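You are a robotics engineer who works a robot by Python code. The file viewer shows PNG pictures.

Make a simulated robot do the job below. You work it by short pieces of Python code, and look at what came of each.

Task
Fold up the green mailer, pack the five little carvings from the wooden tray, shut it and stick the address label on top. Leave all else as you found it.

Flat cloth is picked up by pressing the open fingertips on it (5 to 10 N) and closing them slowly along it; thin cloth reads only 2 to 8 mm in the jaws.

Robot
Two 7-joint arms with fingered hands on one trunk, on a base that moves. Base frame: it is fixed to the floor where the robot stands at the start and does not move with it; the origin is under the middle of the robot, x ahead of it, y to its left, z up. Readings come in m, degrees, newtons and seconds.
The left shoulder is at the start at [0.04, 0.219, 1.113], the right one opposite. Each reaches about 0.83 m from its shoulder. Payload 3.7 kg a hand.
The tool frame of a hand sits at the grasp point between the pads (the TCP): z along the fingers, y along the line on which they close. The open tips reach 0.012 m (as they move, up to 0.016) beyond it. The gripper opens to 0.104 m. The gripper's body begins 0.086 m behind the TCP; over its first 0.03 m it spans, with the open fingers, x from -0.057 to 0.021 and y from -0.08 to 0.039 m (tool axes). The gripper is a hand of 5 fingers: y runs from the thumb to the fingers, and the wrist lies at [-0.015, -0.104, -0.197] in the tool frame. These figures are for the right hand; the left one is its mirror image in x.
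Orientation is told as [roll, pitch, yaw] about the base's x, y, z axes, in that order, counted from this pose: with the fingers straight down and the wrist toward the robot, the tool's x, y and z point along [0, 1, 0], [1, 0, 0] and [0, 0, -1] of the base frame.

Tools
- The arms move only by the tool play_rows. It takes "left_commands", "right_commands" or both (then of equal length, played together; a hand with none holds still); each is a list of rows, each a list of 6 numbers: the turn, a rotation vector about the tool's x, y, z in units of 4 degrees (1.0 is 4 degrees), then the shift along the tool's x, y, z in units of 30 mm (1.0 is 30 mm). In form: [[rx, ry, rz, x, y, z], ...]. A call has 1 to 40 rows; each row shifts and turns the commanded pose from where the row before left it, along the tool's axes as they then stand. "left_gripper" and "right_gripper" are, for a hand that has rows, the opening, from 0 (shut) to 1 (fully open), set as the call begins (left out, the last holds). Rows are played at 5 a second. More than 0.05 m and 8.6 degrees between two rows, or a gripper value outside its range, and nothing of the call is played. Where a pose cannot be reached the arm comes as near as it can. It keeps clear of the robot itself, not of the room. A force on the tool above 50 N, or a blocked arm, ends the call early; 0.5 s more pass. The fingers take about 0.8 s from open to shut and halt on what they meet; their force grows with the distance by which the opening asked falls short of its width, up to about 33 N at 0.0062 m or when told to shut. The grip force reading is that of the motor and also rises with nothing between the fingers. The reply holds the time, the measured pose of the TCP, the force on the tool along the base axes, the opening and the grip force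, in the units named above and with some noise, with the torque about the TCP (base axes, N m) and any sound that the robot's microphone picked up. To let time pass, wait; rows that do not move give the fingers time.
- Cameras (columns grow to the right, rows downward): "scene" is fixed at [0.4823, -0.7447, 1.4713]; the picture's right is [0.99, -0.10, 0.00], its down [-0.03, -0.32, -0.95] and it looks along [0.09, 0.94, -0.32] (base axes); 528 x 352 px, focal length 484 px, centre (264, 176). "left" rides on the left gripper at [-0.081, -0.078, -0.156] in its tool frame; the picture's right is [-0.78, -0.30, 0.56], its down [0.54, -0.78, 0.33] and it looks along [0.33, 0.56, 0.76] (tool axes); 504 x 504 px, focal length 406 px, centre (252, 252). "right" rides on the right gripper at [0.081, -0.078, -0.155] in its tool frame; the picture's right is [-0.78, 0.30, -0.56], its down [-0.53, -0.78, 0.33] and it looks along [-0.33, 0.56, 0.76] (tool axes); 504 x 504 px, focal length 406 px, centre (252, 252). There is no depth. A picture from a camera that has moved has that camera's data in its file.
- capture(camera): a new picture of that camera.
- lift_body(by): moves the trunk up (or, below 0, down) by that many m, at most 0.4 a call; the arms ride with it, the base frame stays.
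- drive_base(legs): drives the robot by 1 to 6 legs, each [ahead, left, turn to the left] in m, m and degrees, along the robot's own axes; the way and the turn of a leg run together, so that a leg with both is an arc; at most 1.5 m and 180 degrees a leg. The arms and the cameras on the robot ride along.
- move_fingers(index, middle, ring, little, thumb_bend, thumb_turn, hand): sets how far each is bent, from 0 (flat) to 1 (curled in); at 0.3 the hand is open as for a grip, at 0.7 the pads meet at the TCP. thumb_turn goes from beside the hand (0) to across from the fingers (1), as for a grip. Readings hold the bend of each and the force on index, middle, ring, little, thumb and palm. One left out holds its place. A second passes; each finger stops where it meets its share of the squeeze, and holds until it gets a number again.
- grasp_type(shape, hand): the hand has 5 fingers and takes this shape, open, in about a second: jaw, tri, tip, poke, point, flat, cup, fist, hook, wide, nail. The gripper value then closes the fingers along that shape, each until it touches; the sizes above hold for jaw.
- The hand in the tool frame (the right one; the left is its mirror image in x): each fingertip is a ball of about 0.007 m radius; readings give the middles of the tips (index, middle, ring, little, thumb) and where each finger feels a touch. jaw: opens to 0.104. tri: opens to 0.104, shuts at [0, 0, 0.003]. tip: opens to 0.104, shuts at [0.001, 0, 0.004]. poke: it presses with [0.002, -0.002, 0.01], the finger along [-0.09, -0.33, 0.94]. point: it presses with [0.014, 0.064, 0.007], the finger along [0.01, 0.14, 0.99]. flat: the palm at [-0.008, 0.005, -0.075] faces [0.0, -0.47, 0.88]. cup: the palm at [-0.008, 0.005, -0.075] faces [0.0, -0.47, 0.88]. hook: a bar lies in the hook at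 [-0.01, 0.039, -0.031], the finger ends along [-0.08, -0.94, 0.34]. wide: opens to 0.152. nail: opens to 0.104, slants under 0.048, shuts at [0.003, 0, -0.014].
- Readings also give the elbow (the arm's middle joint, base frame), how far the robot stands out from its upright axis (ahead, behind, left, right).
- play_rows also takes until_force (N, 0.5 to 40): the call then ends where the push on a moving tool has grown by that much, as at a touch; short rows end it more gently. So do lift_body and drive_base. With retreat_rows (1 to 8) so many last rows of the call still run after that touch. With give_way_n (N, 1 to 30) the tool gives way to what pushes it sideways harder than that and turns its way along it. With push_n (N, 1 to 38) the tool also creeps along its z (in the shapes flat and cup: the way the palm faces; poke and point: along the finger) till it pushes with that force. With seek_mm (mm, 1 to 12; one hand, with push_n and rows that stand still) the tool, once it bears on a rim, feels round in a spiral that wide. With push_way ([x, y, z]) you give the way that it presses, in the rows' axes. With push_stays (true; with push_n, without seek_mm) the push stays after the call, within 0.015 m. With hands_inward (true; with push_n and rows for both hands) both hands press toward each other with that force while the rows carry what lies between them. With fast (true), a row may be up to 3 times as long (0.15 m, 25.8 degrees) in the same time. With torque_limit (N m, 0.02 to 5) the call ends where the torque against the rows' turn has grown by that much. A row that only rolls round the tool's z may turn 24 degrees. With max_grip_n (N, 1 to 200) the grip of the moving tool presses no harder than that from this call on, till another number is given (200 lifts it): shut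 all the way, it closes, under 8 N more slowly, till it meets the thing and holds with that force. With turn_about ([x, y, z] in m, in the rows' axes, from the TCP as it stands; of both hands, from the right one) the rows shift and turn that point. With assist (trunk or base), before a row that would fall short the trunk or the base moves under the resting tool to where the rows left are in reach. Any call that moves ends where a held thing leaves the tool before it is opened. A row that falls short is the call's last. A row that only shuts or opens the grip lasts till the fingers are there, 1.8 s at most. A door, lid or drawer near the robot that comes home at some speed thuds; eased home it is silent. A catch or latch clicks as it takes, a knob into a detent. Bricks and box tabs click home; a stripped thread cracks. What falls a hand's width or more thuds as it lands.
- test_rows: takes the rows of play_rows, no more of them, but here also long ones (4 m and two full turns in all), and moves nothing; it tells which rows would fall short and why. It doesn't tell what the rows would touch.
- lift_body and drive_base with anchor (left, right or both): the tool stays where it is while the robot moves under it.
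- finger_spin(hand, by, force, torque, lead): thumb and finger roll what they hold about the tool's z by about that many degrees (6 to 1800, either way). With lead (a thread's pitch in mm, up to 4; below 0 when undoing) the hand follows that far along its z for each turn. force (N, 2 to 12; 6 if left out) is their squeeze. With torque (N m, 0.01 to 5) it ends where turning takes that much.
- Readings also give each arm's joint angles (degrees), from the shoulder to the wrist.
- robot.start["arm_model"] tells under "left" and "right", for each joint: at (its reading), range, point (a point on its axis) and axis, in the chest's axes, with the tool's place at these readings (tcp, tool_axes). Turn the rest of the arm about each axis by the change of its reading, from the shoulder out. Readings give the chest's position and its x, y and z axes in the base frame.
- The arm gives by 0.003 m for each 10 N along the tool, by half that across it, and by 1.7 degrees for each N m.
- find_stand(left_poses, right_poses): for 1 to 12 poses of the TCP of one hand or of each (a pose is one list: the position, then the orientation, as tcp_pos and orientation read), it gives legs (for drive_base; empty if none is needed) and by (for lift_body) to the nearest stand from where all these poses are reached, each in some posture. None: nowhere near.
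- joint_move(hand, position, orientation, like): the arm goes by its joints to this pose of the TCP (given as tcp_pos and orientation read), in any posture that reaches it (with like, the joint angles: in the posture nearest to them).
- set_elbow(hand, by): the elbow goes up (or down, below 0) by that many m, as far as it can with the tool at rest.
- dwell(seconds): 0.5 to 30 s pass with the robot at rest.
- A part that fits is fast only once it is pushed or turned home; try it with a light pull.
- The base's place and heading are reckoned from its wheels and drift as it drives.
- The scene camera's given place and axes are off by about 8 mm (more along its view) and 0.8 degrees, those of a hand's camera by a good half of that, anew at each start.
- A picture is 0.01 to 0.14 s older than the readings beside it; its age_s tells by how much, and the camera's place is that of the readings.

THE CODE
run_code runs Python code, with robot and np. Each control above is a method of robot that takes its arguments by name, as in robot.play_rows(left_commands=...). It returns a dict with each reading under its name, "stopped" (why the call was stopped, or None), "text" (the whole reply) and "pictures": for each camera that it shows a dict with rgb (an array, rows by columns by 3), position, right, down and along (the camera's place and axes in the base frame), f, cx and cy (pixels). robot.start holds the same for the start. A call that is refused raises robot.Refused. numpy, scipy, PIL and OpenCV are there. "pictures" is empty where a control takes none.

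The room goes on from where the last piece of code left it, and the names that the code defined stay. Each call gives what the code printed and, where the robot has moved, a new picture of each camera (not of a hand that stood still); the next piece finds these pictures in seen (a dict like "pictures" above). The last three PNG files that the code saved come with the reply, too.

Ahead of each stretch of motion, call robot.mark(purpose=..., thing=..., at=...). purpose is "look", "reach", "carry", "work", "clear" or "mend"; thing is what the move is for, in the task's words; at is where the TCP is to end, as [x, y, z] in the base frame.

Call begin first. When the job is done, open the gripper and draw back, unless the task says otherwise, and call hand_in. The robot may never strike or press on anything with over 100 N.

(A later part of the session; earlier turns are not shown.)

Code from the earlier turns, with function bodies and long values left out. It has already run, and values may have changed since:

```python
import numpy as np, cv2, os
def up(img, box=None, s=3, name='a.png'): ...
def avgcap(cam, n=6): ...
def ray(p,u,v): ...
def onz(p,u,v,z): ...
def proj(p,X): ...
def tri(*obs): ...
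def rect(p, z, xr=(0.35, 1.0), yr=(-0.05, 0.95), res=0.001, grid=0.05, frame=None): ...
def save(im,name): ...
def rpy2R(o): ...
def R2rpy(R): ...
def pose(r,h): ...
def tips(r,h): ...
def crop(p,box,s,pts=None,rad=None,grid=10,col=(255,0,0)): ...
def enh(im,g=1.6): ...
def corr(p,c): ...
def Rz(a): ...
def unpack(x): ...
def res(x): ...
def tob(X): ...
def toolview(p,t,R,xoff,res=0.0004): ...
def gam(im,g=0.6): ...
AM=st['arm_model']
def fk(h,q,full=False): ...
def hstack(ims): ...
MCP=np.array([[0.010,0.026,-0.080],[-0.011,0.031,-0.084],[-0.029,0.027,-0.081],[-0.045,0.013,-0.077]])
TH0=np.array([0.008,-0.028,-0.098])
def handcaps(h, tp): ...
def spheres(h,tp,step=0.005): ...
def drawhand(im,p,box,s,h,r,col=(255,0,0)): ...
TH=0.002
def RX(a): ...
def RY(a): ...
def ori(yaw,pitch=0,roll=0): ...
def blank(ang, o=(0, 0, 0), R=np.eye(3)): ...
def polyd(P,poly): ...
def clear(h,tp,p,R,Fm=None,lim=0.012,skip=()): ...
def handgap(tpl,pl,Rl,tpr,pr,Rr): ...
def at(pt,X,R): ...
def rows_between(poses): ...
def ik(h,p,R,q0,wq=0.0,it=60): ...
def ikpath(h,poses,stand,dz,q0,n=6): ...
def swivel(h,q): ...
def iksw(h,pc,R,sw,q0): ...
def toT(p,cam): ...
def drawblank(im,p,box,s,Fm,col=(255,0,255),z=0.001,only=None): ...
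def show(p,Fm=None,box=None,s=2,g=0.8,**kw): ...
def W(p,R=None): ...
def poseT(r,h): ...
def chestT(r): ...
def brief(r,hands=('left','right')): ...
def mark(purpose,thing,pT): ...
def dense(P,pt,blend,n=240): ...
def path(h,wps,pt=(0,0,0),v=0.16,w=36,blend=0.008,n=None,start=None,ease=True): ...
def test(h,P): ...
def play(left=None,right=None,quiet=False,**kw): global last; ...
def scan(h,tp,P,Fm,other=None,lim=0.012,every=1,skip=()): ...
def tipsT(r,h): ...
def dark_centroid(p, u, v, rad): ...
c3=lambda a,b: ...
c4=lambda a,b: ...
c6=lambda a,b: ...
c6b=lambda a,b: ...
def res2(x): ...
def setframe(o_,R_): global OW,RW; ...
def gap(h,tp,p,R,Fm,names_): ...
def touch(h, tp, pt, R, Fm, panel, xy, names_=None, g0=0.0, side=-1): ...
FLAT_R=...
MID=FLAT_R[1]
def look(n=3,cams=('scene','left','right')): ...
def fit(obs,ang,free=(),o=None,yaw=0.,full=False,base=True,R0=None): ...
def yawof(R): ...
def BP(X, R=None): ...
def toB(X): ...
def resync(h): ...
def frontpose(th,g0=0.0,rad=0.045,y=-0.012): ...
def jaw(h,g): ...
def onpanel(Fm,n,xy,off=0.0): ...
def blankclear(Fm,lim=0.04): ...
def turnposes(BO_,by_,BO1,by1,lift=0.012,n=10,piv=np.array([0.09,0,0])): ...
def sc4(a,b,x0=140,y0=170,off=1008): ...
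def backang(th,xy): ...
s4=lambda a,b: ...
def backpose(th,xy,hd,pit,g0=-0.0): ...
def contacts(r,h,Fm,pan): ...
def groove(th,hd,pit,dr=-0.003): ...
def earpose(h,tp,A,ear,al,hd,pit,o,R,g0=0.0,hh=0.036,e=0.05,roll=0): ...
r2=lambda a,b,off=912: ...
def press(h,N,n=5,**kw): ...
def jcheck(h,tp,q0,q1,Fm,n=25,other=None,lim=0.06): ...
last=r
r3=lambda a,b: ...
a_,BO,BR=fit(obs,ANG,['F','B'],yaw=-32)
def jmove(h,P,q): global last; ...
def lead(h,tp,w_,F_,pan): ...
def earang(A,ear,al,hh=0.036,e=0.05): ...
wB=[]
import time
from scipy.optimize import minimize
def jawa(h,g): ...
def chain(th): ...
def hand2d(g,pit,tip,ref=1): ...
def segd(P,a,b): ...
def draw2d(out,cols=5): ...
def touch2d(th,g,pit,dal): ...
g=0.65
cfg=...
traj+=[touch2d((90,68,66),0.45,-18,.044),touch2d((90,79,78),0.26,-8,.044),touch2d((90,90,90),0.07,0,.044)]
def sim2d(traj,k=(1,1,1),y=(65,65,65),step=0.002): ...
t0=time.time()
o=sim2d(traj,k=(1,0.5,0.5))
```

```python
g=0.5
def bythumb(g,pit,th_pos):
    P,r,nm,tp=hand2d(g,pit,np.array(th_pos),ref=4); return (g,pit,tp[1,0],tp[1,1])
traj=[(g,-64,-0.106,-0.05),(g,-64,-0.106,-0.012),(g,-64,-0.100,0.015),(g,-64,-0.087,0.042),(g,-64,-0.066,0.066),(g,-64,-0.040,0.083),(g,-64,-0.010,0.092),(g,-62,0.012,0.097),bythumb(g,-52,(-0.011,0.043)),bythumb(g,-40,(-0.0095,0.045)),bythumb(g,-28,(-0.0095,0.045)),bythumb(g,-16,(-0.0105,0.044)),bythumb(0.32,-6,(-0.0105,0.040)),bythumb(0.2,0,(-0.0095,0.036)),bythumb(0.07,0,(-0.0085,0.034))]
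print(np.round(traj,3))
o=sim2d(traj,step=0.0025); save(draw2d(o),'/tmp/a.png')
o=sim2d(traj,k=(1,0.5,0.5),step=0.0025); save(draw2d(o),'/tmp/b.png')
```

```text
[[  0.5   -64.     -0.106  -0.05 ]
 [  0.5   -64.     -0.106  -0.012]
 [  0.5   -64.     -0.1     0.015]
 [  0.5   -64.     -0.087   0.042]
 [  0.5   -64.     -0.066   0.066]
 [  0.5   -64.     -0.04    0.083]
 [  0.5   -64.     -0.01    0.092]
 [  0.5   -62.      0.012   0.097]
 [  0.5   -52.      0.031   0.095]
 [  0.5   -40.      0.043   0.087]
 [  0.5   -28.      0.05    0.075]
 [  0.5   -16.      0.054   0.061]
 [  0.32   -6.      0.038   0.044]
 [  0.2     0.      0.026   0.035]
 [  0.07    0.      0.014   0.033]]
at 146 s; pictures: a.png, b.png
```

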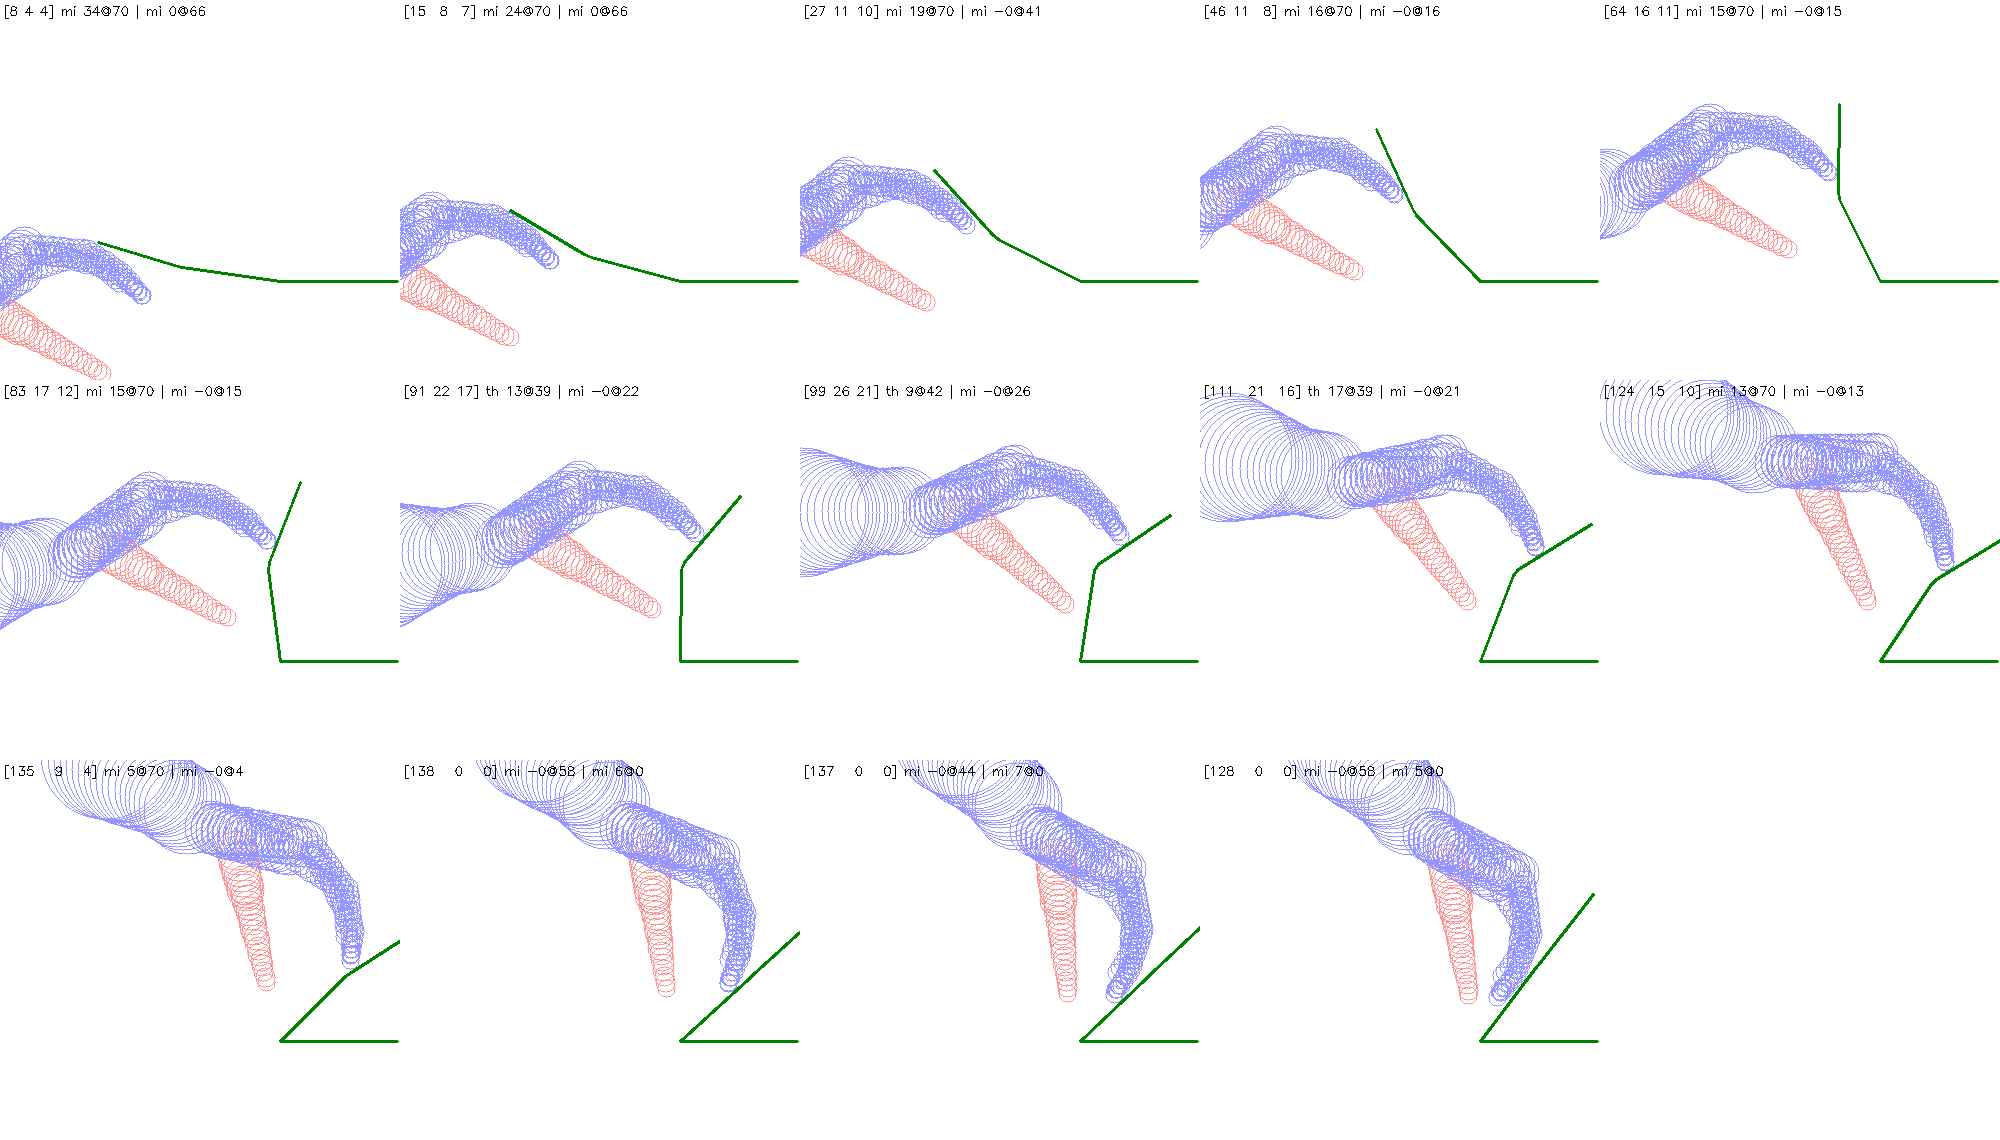

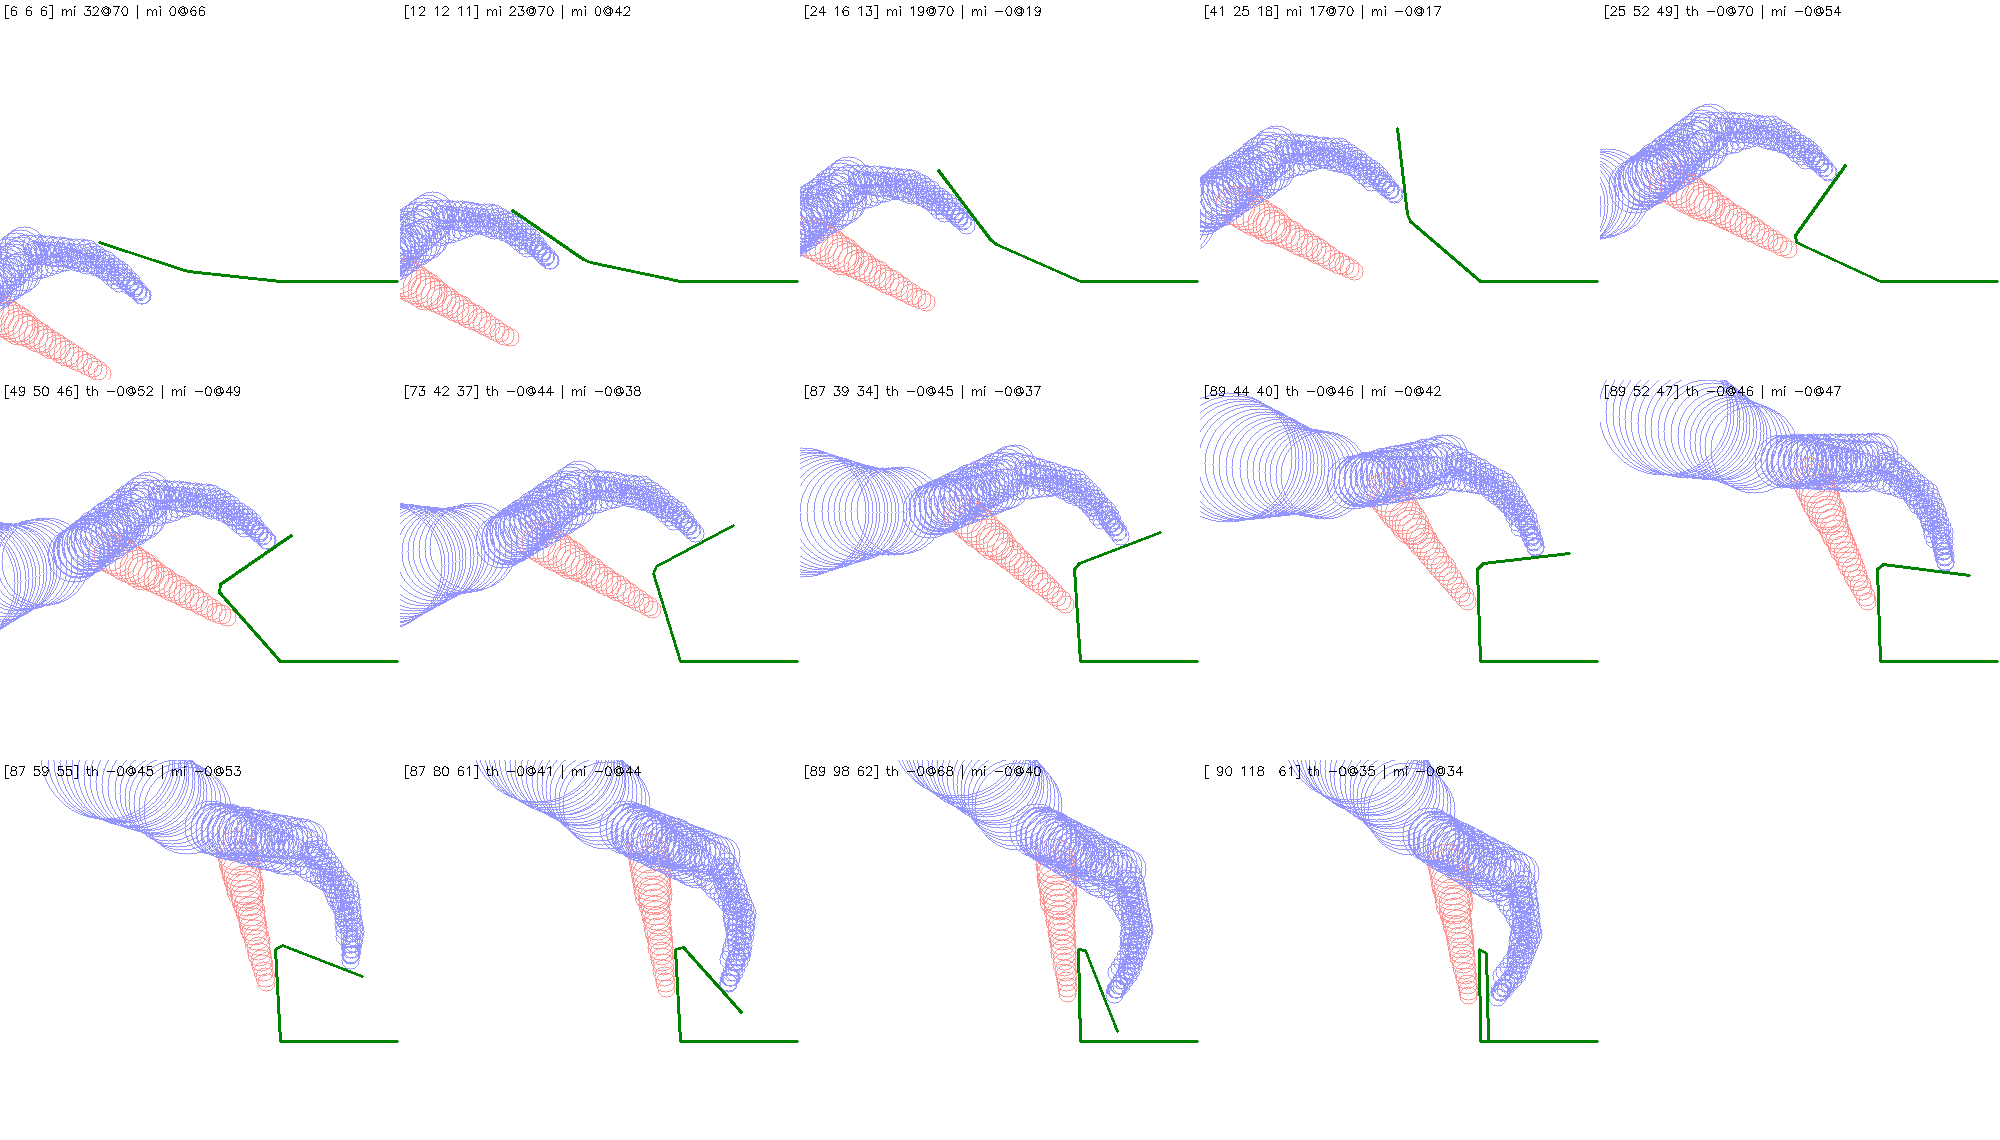

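```python
cp,cR=chestT(last); q0=np.array(last['right_joint angles']); print('swivel',swivel('right',q0))
X0=-0.022
def sidepose(h,g,pit,s,z,x0=None,ref=1,o=None,R=None,hd=0,roll=0):
    o=BO if o is None else o; R=BR if R is None else R; x0=X0 if x0 is None else x0
    sg=1 if h=='right' else -1; tp=jawa(h,g); pt=np.array([0,tp[ref,1],tp[ref,2]])
    X=o+[0,0,0.001]+R@np.array([x0,-sg*(0.117-s),z])
    return at(pt,X,R@ori(sg*90+hd,pit,roll))
keys=[(0.5,-35,-0.19,0.05),(0.5,-64,-0.165,-0.04),(0.5,-64,-0.106,-0.05),(0.5,-64,-0.087,0.042),(0.5,-64,-0.04,0.085),(0.5,-52,0.031,0.095),(0.5,-28,0.05,0.075),(0.07,0,0.014,0.033),(0.07,14,0.014,0.028)]
for sw in (0,20,40,60):
    q=q0.copy(); print('sw',sw)
    for k in keys:
        p,R=sidepose('right',*k); q,c,m=iksw('right',cR.T@(p-cp),cR.T@R,sw,q)
        X,T_,pts,axs=fk('right',q,True)
        print('  ',k,np.round(q).astype(int),round(c,3),round(m),'elb',(cp+cR@pts[3]).round(2),'wr',(cp+cR@pts[5]).round(2))
```

```text
swivel 53.59209098967065
sw 0
   (0.5, -35, -0.19, 0.05) [ -8  -2  16 121  67 -83 -63] 0.0 21 elb [-0.57 -0.35  0.04] wr [-0.31 -0.43  0.14]
   (0.5, -64, -0.165, -0.04) [  -6   -1   13   77  107  -77 -113] 0.0 22 elb [-0.56 -0.36  0.04] wr [-0.3  -0.42 -0.07]
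   (0.5, -64, -0.106, -0.05) [  -1    0    2   70  113  -67 -119] 0.0 23 elb [-0.54 -0.36  0.04] wr [-0.27 -0.37 -0.08]
   (0.5, -64, -0.087, 0.042) [  -4    0   -1   91  105  -58 -100] 0.0 23 elb [-0.55 -0.36  0.04] wr [-0.26 -0.35  0.01]
   (0.5, -64, -0.04, 0.085) [  1   0  -9  95 100 -49 -92] 0.0 23 elb [-0.53 -0.36  0.04] wr [-0.24 -0.31  0.05]
   (0.5, -52, 0.031, 0.095) [ 10  -3 -17  95  71 -44 -66] 0.0 20 elb [-0.47 -0.34  0.05] wr [-0.2  -0.26  0.11]
   (0.5, -28, 0.05, 0.075) [ 20  -8 -20  96  37 -64 -36] 0.0 15 elb [-0.42 -0.31  0.07] wr [-0.17 -0.22  0.19]
   (0.07, 0, 0.014, 0.033) [ 31 -14 -22  86  18 -87 -27] 0.0 9 elb [-0.37 -0.28  0.11] wr [-0.14 -0.16  0.24]
   (0.07, 14, 0.014, 0.028) [ 39 -20 -22  73  11 -95 -26] 0.0 3 elb [-0.35 -0.25  0.14] wr [-0.11 -0.11  0.25]
sw 20
   (0.5, -35, -0.19, 0.05) [-11  14   5 121  74 -66 -57] 0.0 23 elb [-0.59 -0.44  0.05] wr [-0.31 -0.43  0.14]
   (0.5, -64, -0.165, -0.04) [  -7   11   -3   77  124  -65 -119] 0.0 34 elb [-0.57 -0.42  0.05] wr [-0.3  -0.42 -0.07]
   (0.5, -64, -0.106, -0.05) [   0   11  -15   70  133  -57 -126] 0.0 31 elb [-0.53 -0.42  0.05] wr [-0.27 -0.37 -0.08]
   (0.5, -64, -0.087, 0.042) [  -2   14  -16   91  123  -44 -108] 0.0 37 elb [-0.54 -0.43  0.05] wr [-0.26 -0.35  0.01]
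   (0.5, -64, -0.04, 0.085) [   4   14  -23   95  118  -35 -100] 0.0 37 elb [-0.51 -0.43  0.05] wr [-0.24 -0.31  0.05]
   (0.5, -52, 0.031, 0.095) [ 16  10 -31  95  79 -29 -59] 0.0 33 elb [-0.45 -0.41  0.06] wr [-0.2  -0.26  0.11]
   (0.5, -28, 0.05, 0.075) [ 27   5 -34  96  43 -54 -22] 0.0 28 elb [-0.39 -0.38  0.08] wr [-0.17 -0.22  0.19]
   (0.07, 0, 0.014, 0.033) [ 38  -3 -37  86  31 -81 -14] 0.0 20 elb [-0.34 -0.33  0.12] wr [-0.14 -0.16  0.24]
   (0.07, 14, 0.014, 0.028) [ 45 -10 -37  73  27 -91 -14] 0.0 13 elb [-0.32 -0.3   0.15] wr [-0.11 -0.11  0.25]
sw 40
   (0.5, -35, -0.19, 0.05) [-11  31  -6 121  80 -48 -52] 0.0 23 elb [-0.58 -0.52  0.09] wr [-0.31 -0.43  0.14]
   (0.5, -64, -0.165, -0.04) [  -5   22  -19   77  145  -56 -130] 0.0 19 elb [-0.56 -0.47  0.06] wr [-0.3  -0.42 -0.07]
   (0.5, -64, -0.106, -0.05) [   5   21  -33   70  156  -50 -138] 0.0 8 elb [-0.51 -0.46  0.06] wr [-0.27 -0.37 -0.08]
   (0.5, -64, -0.087, 0.042) [   4   26  -33   91  150  -34 -125] 0.0 14 elb [-0.51 -0.49  0.07] wr [-0.26 -0.35  0.01]
   (0.5, -64, -0.04, 0.085) [  12   26  -40   95  151  -24 -122] 0.0 13 elb [-0.47 -0.49  0.08] wr [-0.24 -0.31  0.05]
   (0.5, -52, 0.031, 0.095) [ 25  21 -48  95  87 -14 -54] 0.0 44 elb [-0.41 -0.46  0.09] wr [-0.2  -0.26  0.11]
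   (0.5, -28, 0.05, 0.075) [ 36  16 -50  96  46 -43  -7] 0.0 39 elb [-0.35 -0.43  0.12] wr [-0.17 -0.22  0.19]
   (0.07, 0, 0.014, 0.033) [ 47   7 -52  86  43 -73  -3] 0.0 30 elb [-0.31 -0.38  0.15] wr [-0.14 -0.16  0.24]
   (0.07, 14, 0.014, 0.028) [ 53  -2 -53  73  43 -84  -4] 0.0 21 elb [-0.29 -0.34  0.18] wr [-0.11 -0.11  0.25]
sw 60
   (0.5, -35, -0.19, 0.05) [ -6  47 -20 121  86 -30 -48] 0.0 23 elb [-0.55 -0.59  0.14] wr [-0.31 -0.43  0.14]
   (0.5, -64, -0.165, -0.04) [   1   33  -39   77  169  -51 -144] 0.0 -5 elb [-0.53 -0.52  0.09] wr [-0.3  -0.42 -0.07]
   (0.5, -64, -0.106, -0.05) [  13   29  -53   70 -178  -48 -154] 0.0 -14 elb [-0.47 -0.5   0.08] wr [-0.27 -0.37 -0.08]
   (0.5, -64, -0.087, 0.042) [  15   36  -53   91 -173  -31 -152] 0.0 -9 elb [-0.47 -0.54  0.11] wr [-0.26 -0.35  0.01]
   (0.5, -64, -0.04, 0.085) [  25   35  -61   95 -160  -22 -161] 0.0 4 elb [-0.43 -0.53  0.12] wr [-0.24 -0.31  0.05]
   (0.5, -52, 0.031, 0.095) [  38   29  -67   95 -120   -2  166] 0.0 6 elb [-0.36 -0.5   0.14] wr [-0.2  -0.26  0.11]
   (0.5, -28, 0.05, 0.075) [ 49  23 -68  96  44 -32  11] 0.0 46 elb [-0.32 -0.47  0.17] wr [-0.17 -0.22  0.19]
   (0.07, 0, 0.014, 0.033) [ 58  13 -69  86  53 -62   7] 0.0 36 elb [-0.28 -0.41  0.2 ] wr [-0.14 -0.16  0.24]
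   (0.07, 14, 0.014, 0.028) [ 63   4 -70  73  57 -75   4] 0.0 27 elb [-0.26 -0.36  0.22] wr [-0.11 -0.11  0.25]
at 146 s; pictures: none, as the robot has not moved
```

```python
A3=dict(F=70,B=70,eFR=73,eBR=73); F3=blank(A3,BO,BR)
pre=sidepose('right',0.5,-32,-0.195,0.045)
w=[wB[5],wB[4],wB[3],BP([0.030,-0.280,0.036],ori(95,-6)),pre]
P=path('right',w,pt=MID,v=0.15,w=36,blend=0.012)
print(len(P),test('right',P)); scan('right',FLAT_R,P,F3,other=(jaw('left',1),poseT(last,'left')),skip=('eBR',))
print([round(gap('right',FLAT_R,*p,F3,['eBR'])[0]*1000) for p in P])
print(clear('right',jawa('right',1),*pre,F3,0.04))
```

```text
13 every row is in reach
   row 0 B:little 8 DR:little 7 
   row 1 B:little 11 DR:little 9 
[-1, 0, -4, -8, -7, -2, 17, 36, 58, 81, 106, 123, 131]
at 146 s; pictures: scene
```

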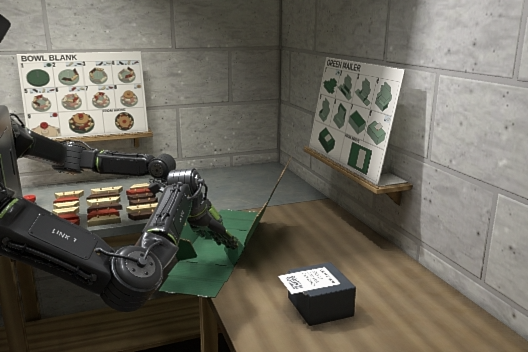

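```python
mark('reach','right side wall of the green mailer',pre[0])
r=play(right=P)
r=robot.grasp_type(shape='jaw',hand='right'); last=r; brief(r)
L=look(3)
save(show(L['scene'],F3,(130,150,330,310),7),'/tmp/a.png')
save(hstack([show(L['left'],F3,None,2)[:,:1000],show(L['right'],F3,None,2)[:,:990]]),'/tmp/b.png')
```

```text
t 149.3 stopped: None
  right T [-0.2169 -0.2574  0.0356] [  0.2 -32.1  57.7] F [-0.3 -0.1  0.7] w 0.0 gf 0.0 ff [0.0, 0.0, 0.1, 0.0, 0.0, 0.0] q [9, 62, -43, 122, 85, -15, -38] elb [-0.51 -0.64  0.2 ]
  > left_touch: [-, [0.009, 0.063, 0.0107], -, -, -]
  > right joints allow a turn about the tool's z of: [0.0, 0.0]
  off plan right [0.3 0.3 1.3] 0.2
t 150.2 stopped: None
  left T [-0.0584  0.0954  0.0094] [  0.3  -0.7 -33. ] F [-2.7  1.2 18. ] w 0.1039 gf 0.0 ff [0.0, 17.7, 0.0, 0.0, 0.0, 0.1] q [44, 51, -53, 94, 62, -52, 1] elb [-0.39  0.31  0.22]
  right T [-0.2156 -0.257   0.0328] [  0.3 -32.1  57.7] F [-0.1  0.5 -0.3] w 0.0977 gf 0.0 ff [0.0, 0.1, 0.0, 0.0, 0.1, 0.0] q [9, 62, -43, 122, 86, -15, -38] elb [-0.51 -0.64  0.2 ]
  > left_touch: [-, [0.0081, 0.0623, 0.0111], -, -, -]
at 151 s; pictures: scene, right, a.png, b.png
```

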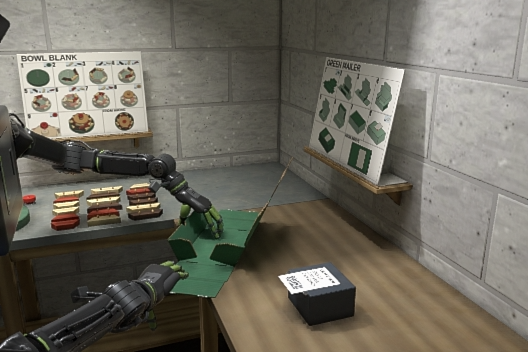

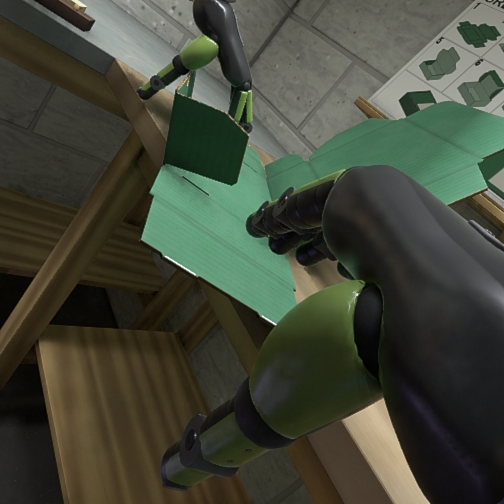

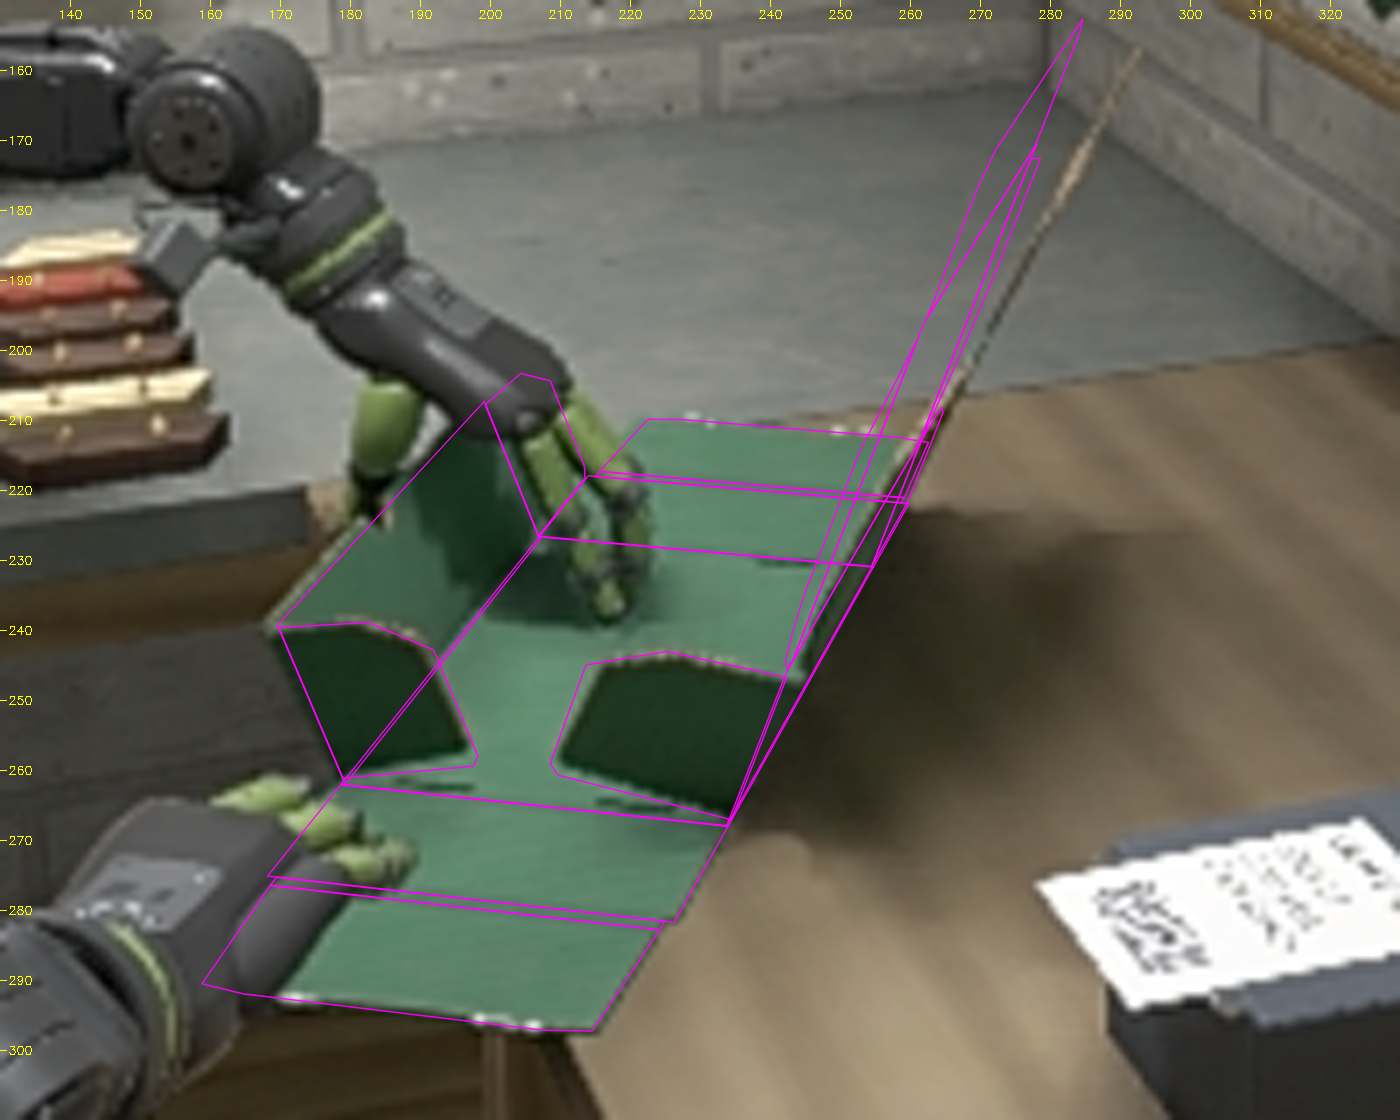

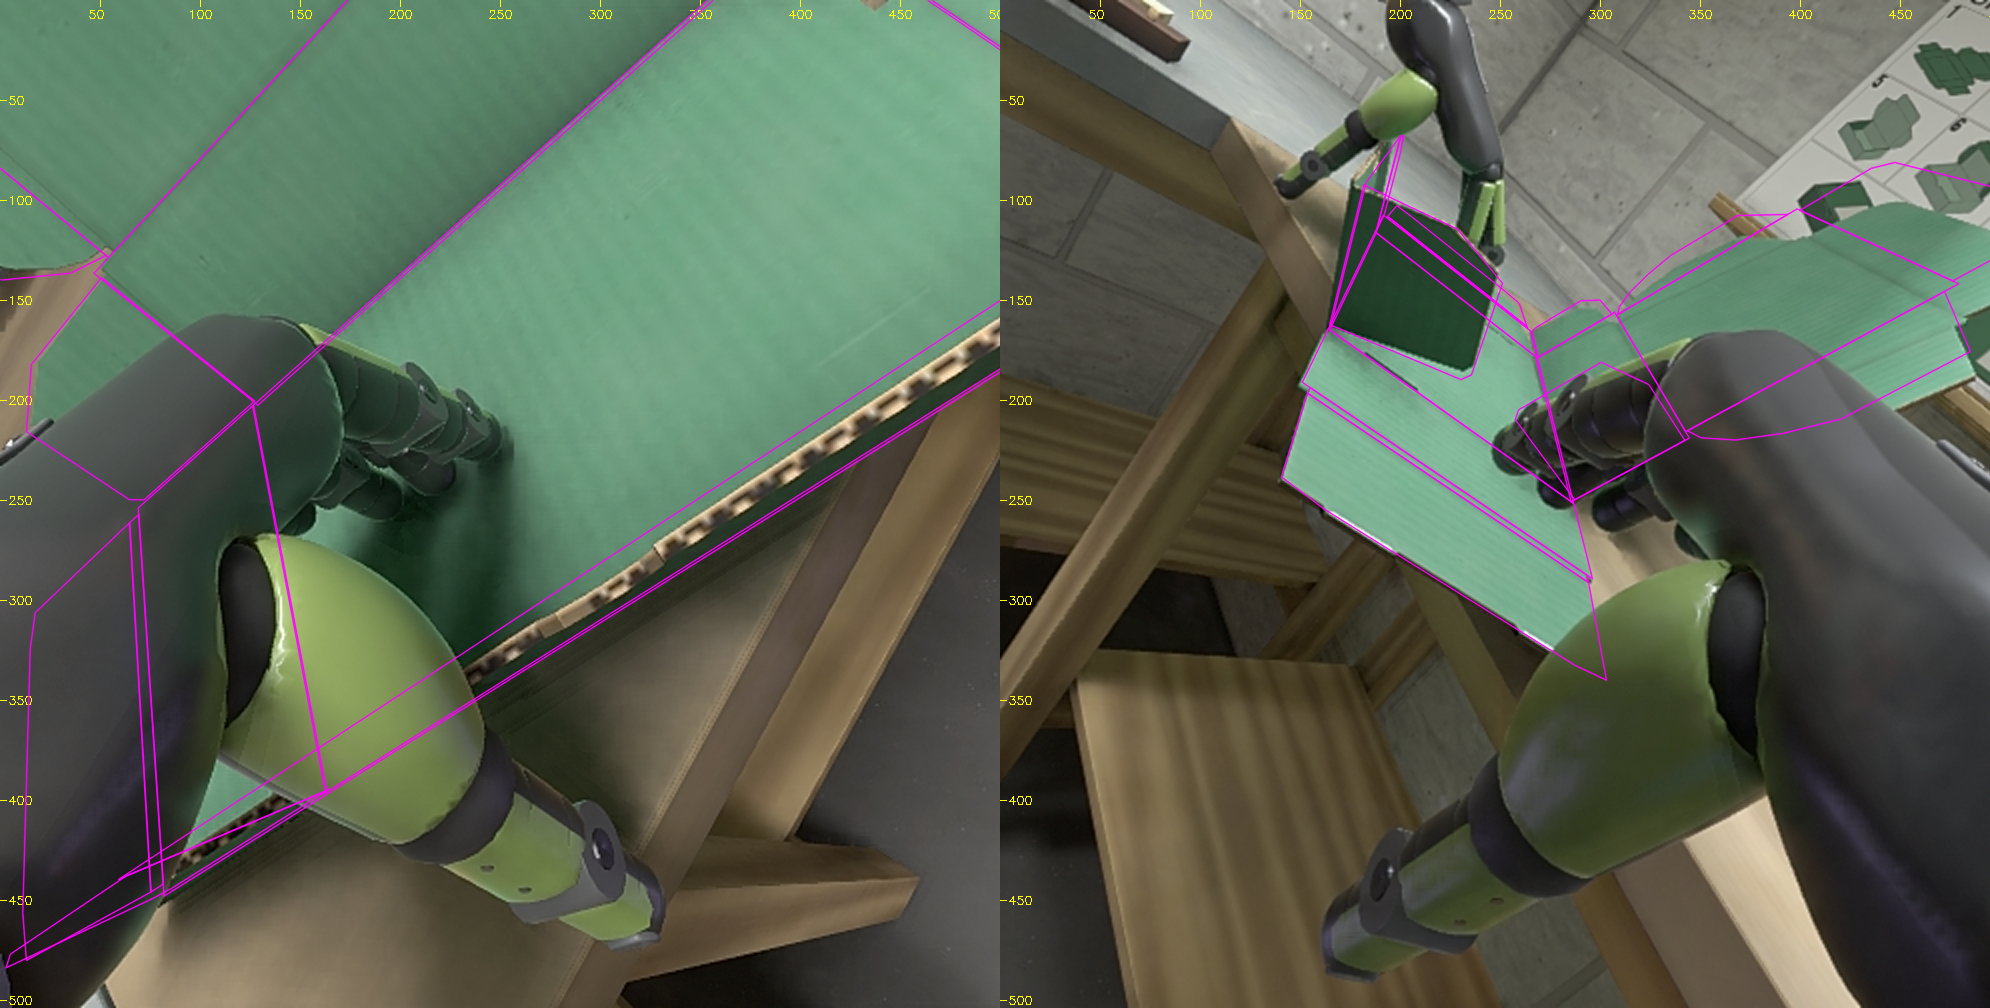

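```python
g=0.5
K1=[(g,-56,-0.178,-0.03),(g,-64,-0.150,-0.055),(g,-64,-0.108,-0.050),(g,-64,-0.106,-0.012),(g,-64,-0.101,0.016),(g,-64,-0.089,0.045),(g,-64,-0.070,0.068)]
K2=[(g,-64,-0.043,0.087),(g,-64,-0.012,0.098),(g,-61,0.012,0.100),bythumb(g,-52,(-0.011,0.045)),bythumb(g,-40,(-0.0095,0.045)),bythumb(g,-28,(-0.0095,0.045)),bythumb(g,-16,(-0.0105,0.044))]
K3=[bythumb(0.32,-6,(-0.0105,0.040)),bythumb(0.2,0,(-0.0095,0.036)),bythumb(0.07,0,(-0.0085,0.034)),bythumb(0.07,14,(-0.0085,0.034))]
tp5=jawa('right',g); PT=np.array([0,tp5[1,1],tp5[1,2]])
Pall=path('right',[sidepose('right',*k) for k in K1+K2+K3],pt=PT,v=0.14,w=36,blend=0.006)
print(len(Pall)); 
print(robot.test_rows(right_commands=rows_between(Pall)[:40])['text'])
print(rows_between(Pall).__len__())
```

```text
28
every row is in reach
right fingertips at the last pose, as now bent (base frame): [[0.443, 0.485, 0.87], [0.459, 0.48, 0.869], [0.475, 0.477, 0.873], [0.49, 0.472, 0.891], [0.413, 0.374, 0.9]]
27
at 151 s; pictures: scene
```

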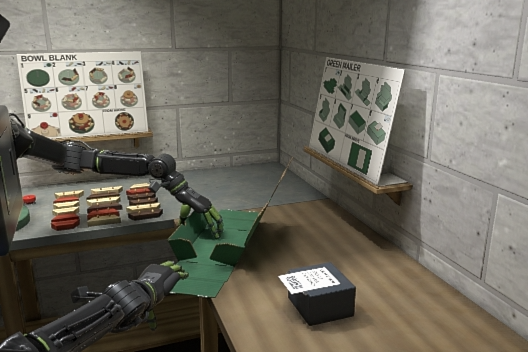

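```python
A3=dict(F=67,B=66,eFR=73,eBR=73); F3=blank(A3,BO,BR)
P1=path('right',[sidepose('right',*k) for k in K1],pt=PT,v=0.11,w=36,blend=0.006)
print(len(P1)); scan('right',tp5,P1,F3,lim=0.02); print('open'); scan('right',jawa('right',1),P1[:5],F3,lim=0.02)
```

```text
16
   row 8 table:little 18 IR:middle 7 
   row 9 table:little 15 IR:middle -8 
   row 10 table:little 14 IR:index -7 
   row 11 IR:middle 6 
   row 12 IR:thumb 1 
   row 13 IR:thumb -9 
   row 14 IR:thumb -5 
   row 15 rimR:thumb 18 IR:thumb 1 
open
   row 4 IR:middle 15
at 151 s; pictures: none, as the robot has not moved
```

```python
mark('work','right side wall of the green mailer',P1[-1][0])
r=play(right=P1,right_gripper=0.5); print(np.array(r['right_fingertips']),swivel('right',np.array(r['right_joint angles'])))
L=look(3)
A4=dict(A3,SR=48,rimR=18,IR=15); F4=blank(A4,BO,BR)
save(show(L['scene'],F4,(130,170,290,310),8),'/tmp/a.png')
save(show(L['right'],F4,(60,20,400,360),4),'/tmp/b.png')
```

```text
t 154.1 stopped: None
  right T [-0.1446 -0.1428  0.0438] [ -0.3 -64.1  57.9] F [ 0.3 -0.3 -0.8] w 0.0516 gf 0.2 ff [0.0, 1.1, 0.0, 0.1, 0.1, 0.0] q [2, 18, -23, 95, 127, -36, -107] elb [-0.52 -0.45  0.06]
  > left_touch: [-, [0.009, 0.0623, 0.0103], -, -, -]
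  > right_touch: [-, [-0.0114, 0.0518, -0.003], -, -, -]
  > right joints allow a turn about the tool's z of: [100.0, -300.0]
  off plan right [ 0.7 -0.1  2. ] 0.3
[[ 0.006   0.0328  0.0035]
 [-0.0122  0.0329  0.0042]
 [-0.0272  0.0345 -0.0002]
 [-0.0432  0.0356 -0.0135]
 [ 0.0001 -0.0344  0.0028]] 25.982888798714338
at 154 s; pictures: scene, right, a.png, b.png
```

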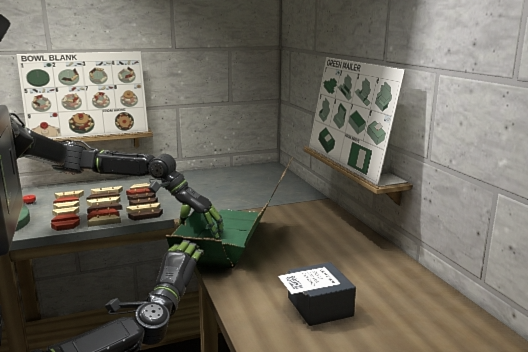

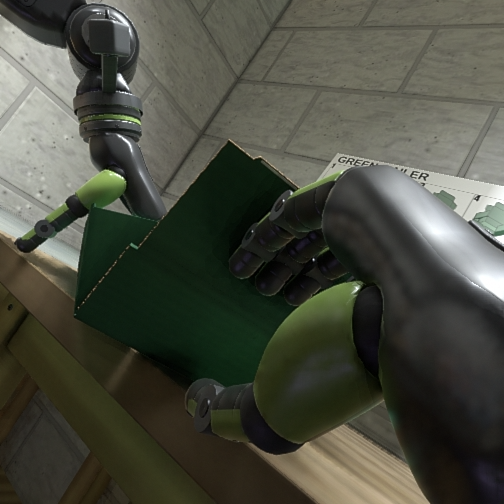

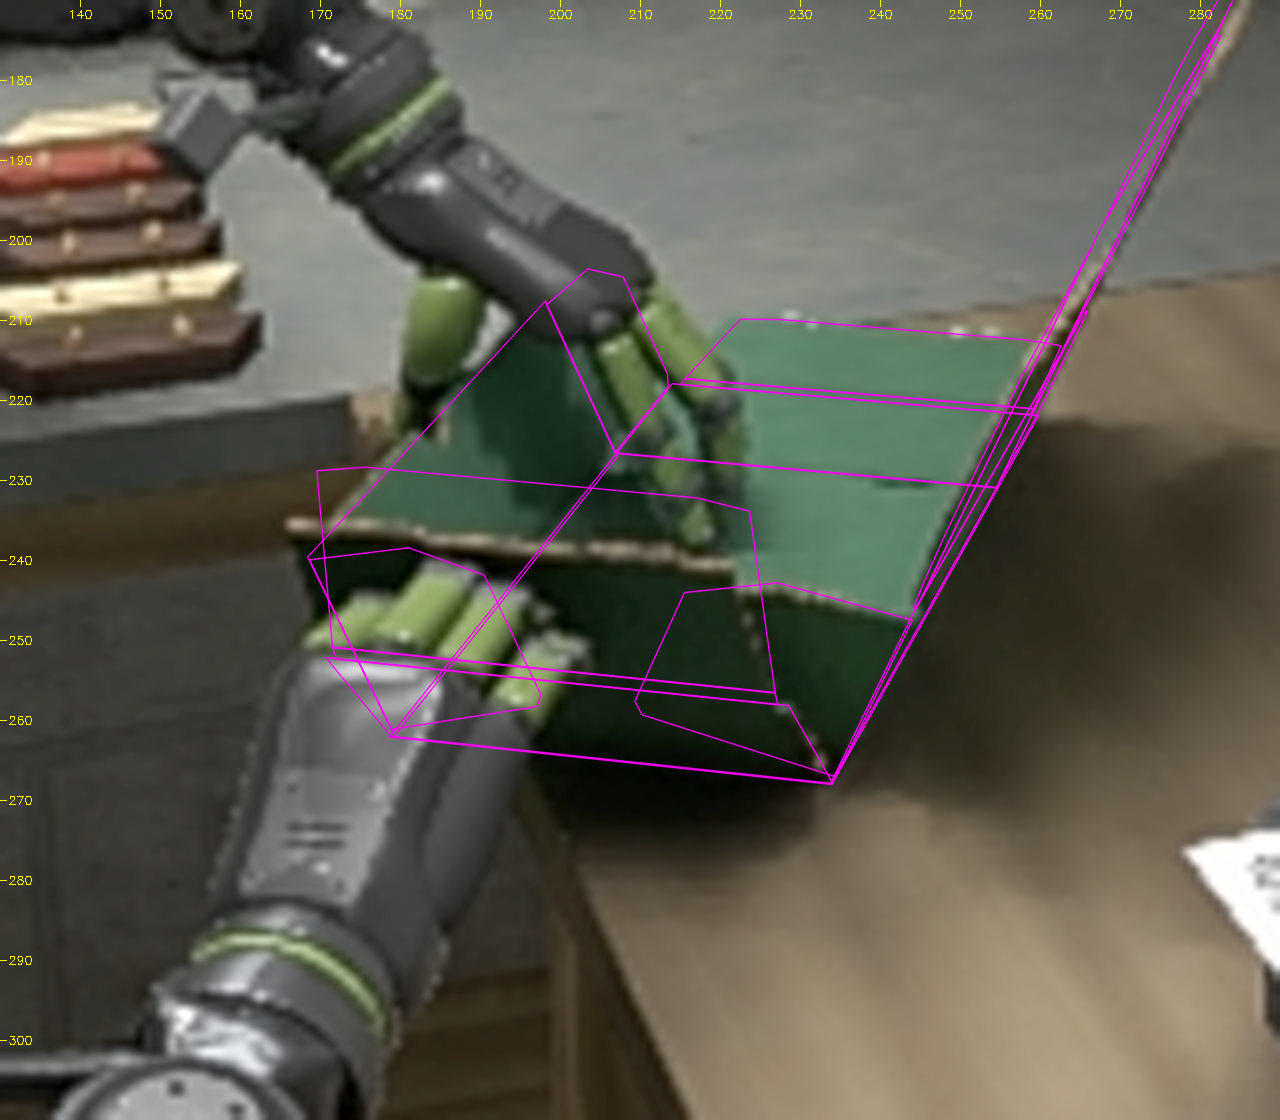

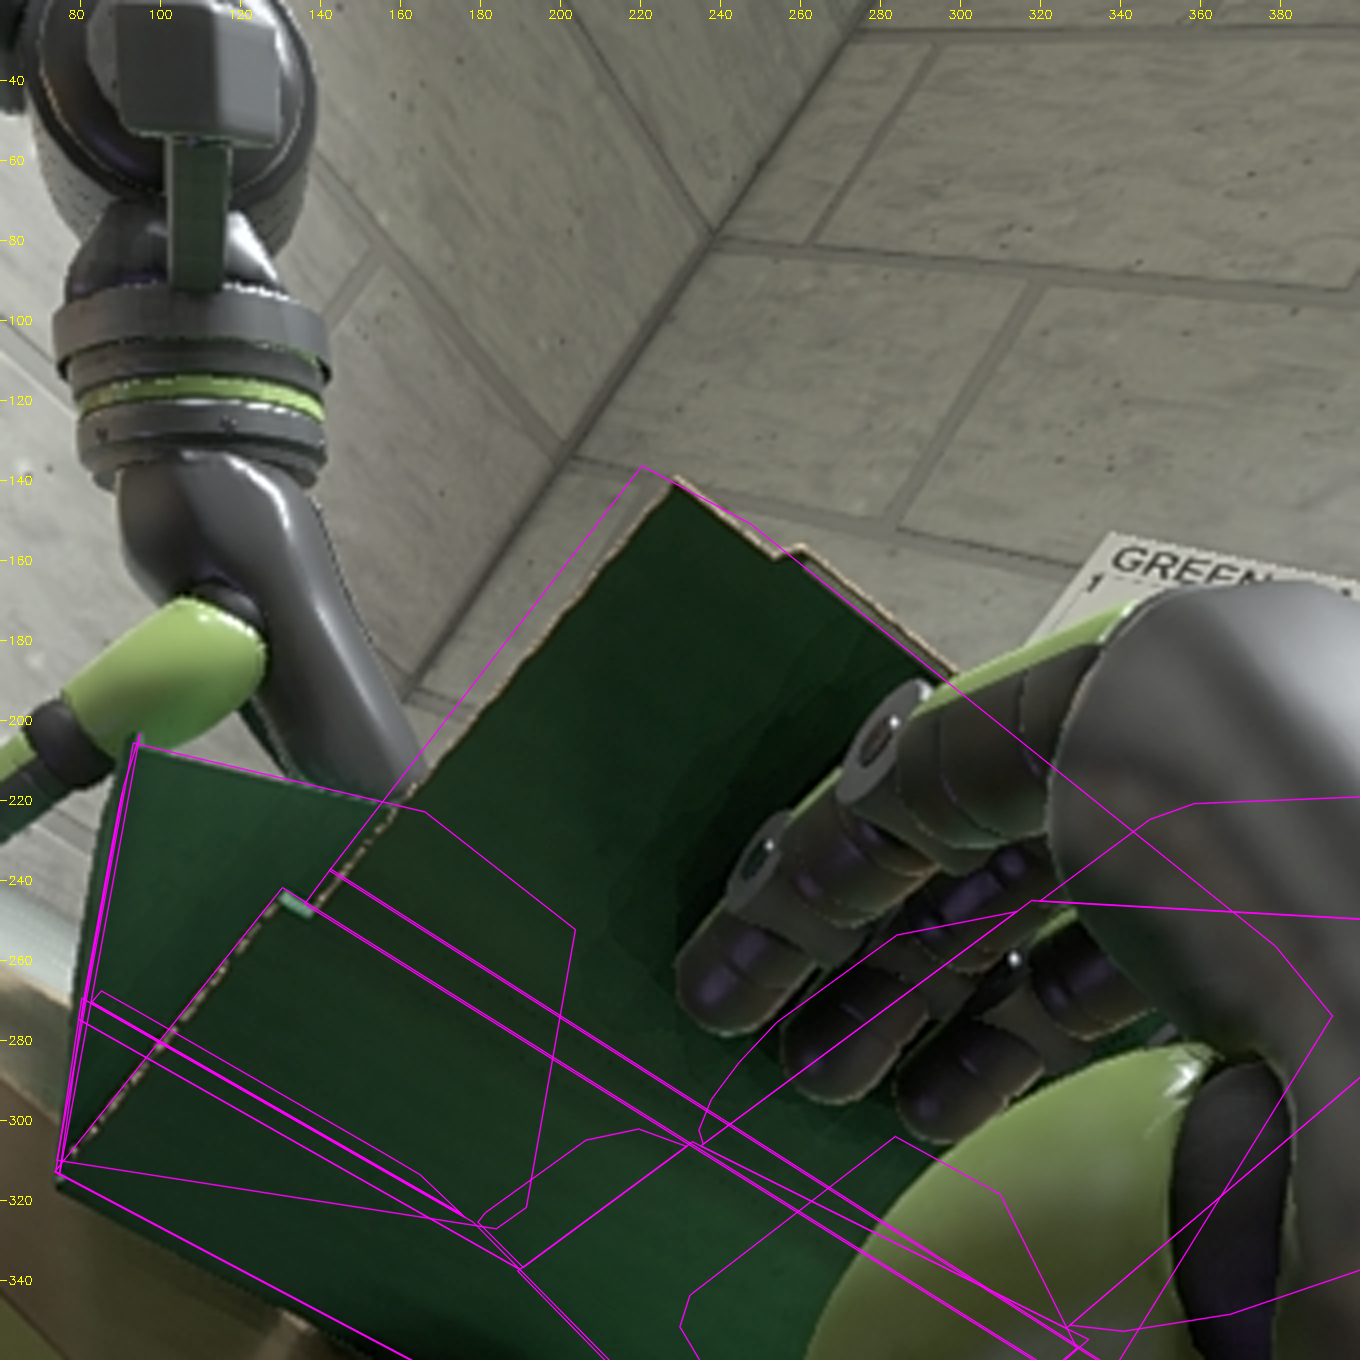

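```python
obs=[(L['right'],'IR',(-0.0692,-0.26,0),(229,140)),(L['scene'],'IR',(-0.0692,-0.26,0),(166,235.5)),(L['scene'],'IR',(0.0692,-0.26,0),(221.5,241)),(L['right'],'SR',(-0.076,-0.1875,0),(130.5,244))]
a,_,_=fit(obs,dict(A4,rimR=8,IR=6),free=('SR','IR'),yaw=-32.04,base=False)
contacts(r,'right',blank(a,BO,BR),'IR')
print(chain(np.array([a['SR'],a['rimR'],a['IR']]))[0])
```

```text
fit o [-0.016   0.0225 -0.001 ] rpy [  0.   0. -32.] {'SR': 47.8, 'IR': 5.1} res [-2.2 -0.5 -0.1  0.5 -0.6  0.3 -0.6 -0.8]
  finger 1 touch on IR [-0.01   -0.2347 -0.001 ]
  force in panel axes [ 0.4421  0.6669 -0.447 ]
  tips [[-0.0274, -0.2184, -0.0127], [-0.0092, -0.2179, -0.0123], [0.0058, -0.2225, -0.0135], [0.0217, -0.2341, -0.0203], [-0.0215, -0.1803, -0.0681]]
[[ 0.     -0.001 ]
 [-0.0473  0.0513]
 [-0.0507  0.0562]
 [-0.0829  0.1144]]
at 154 s; pictures: none, as the robot has not moved
```

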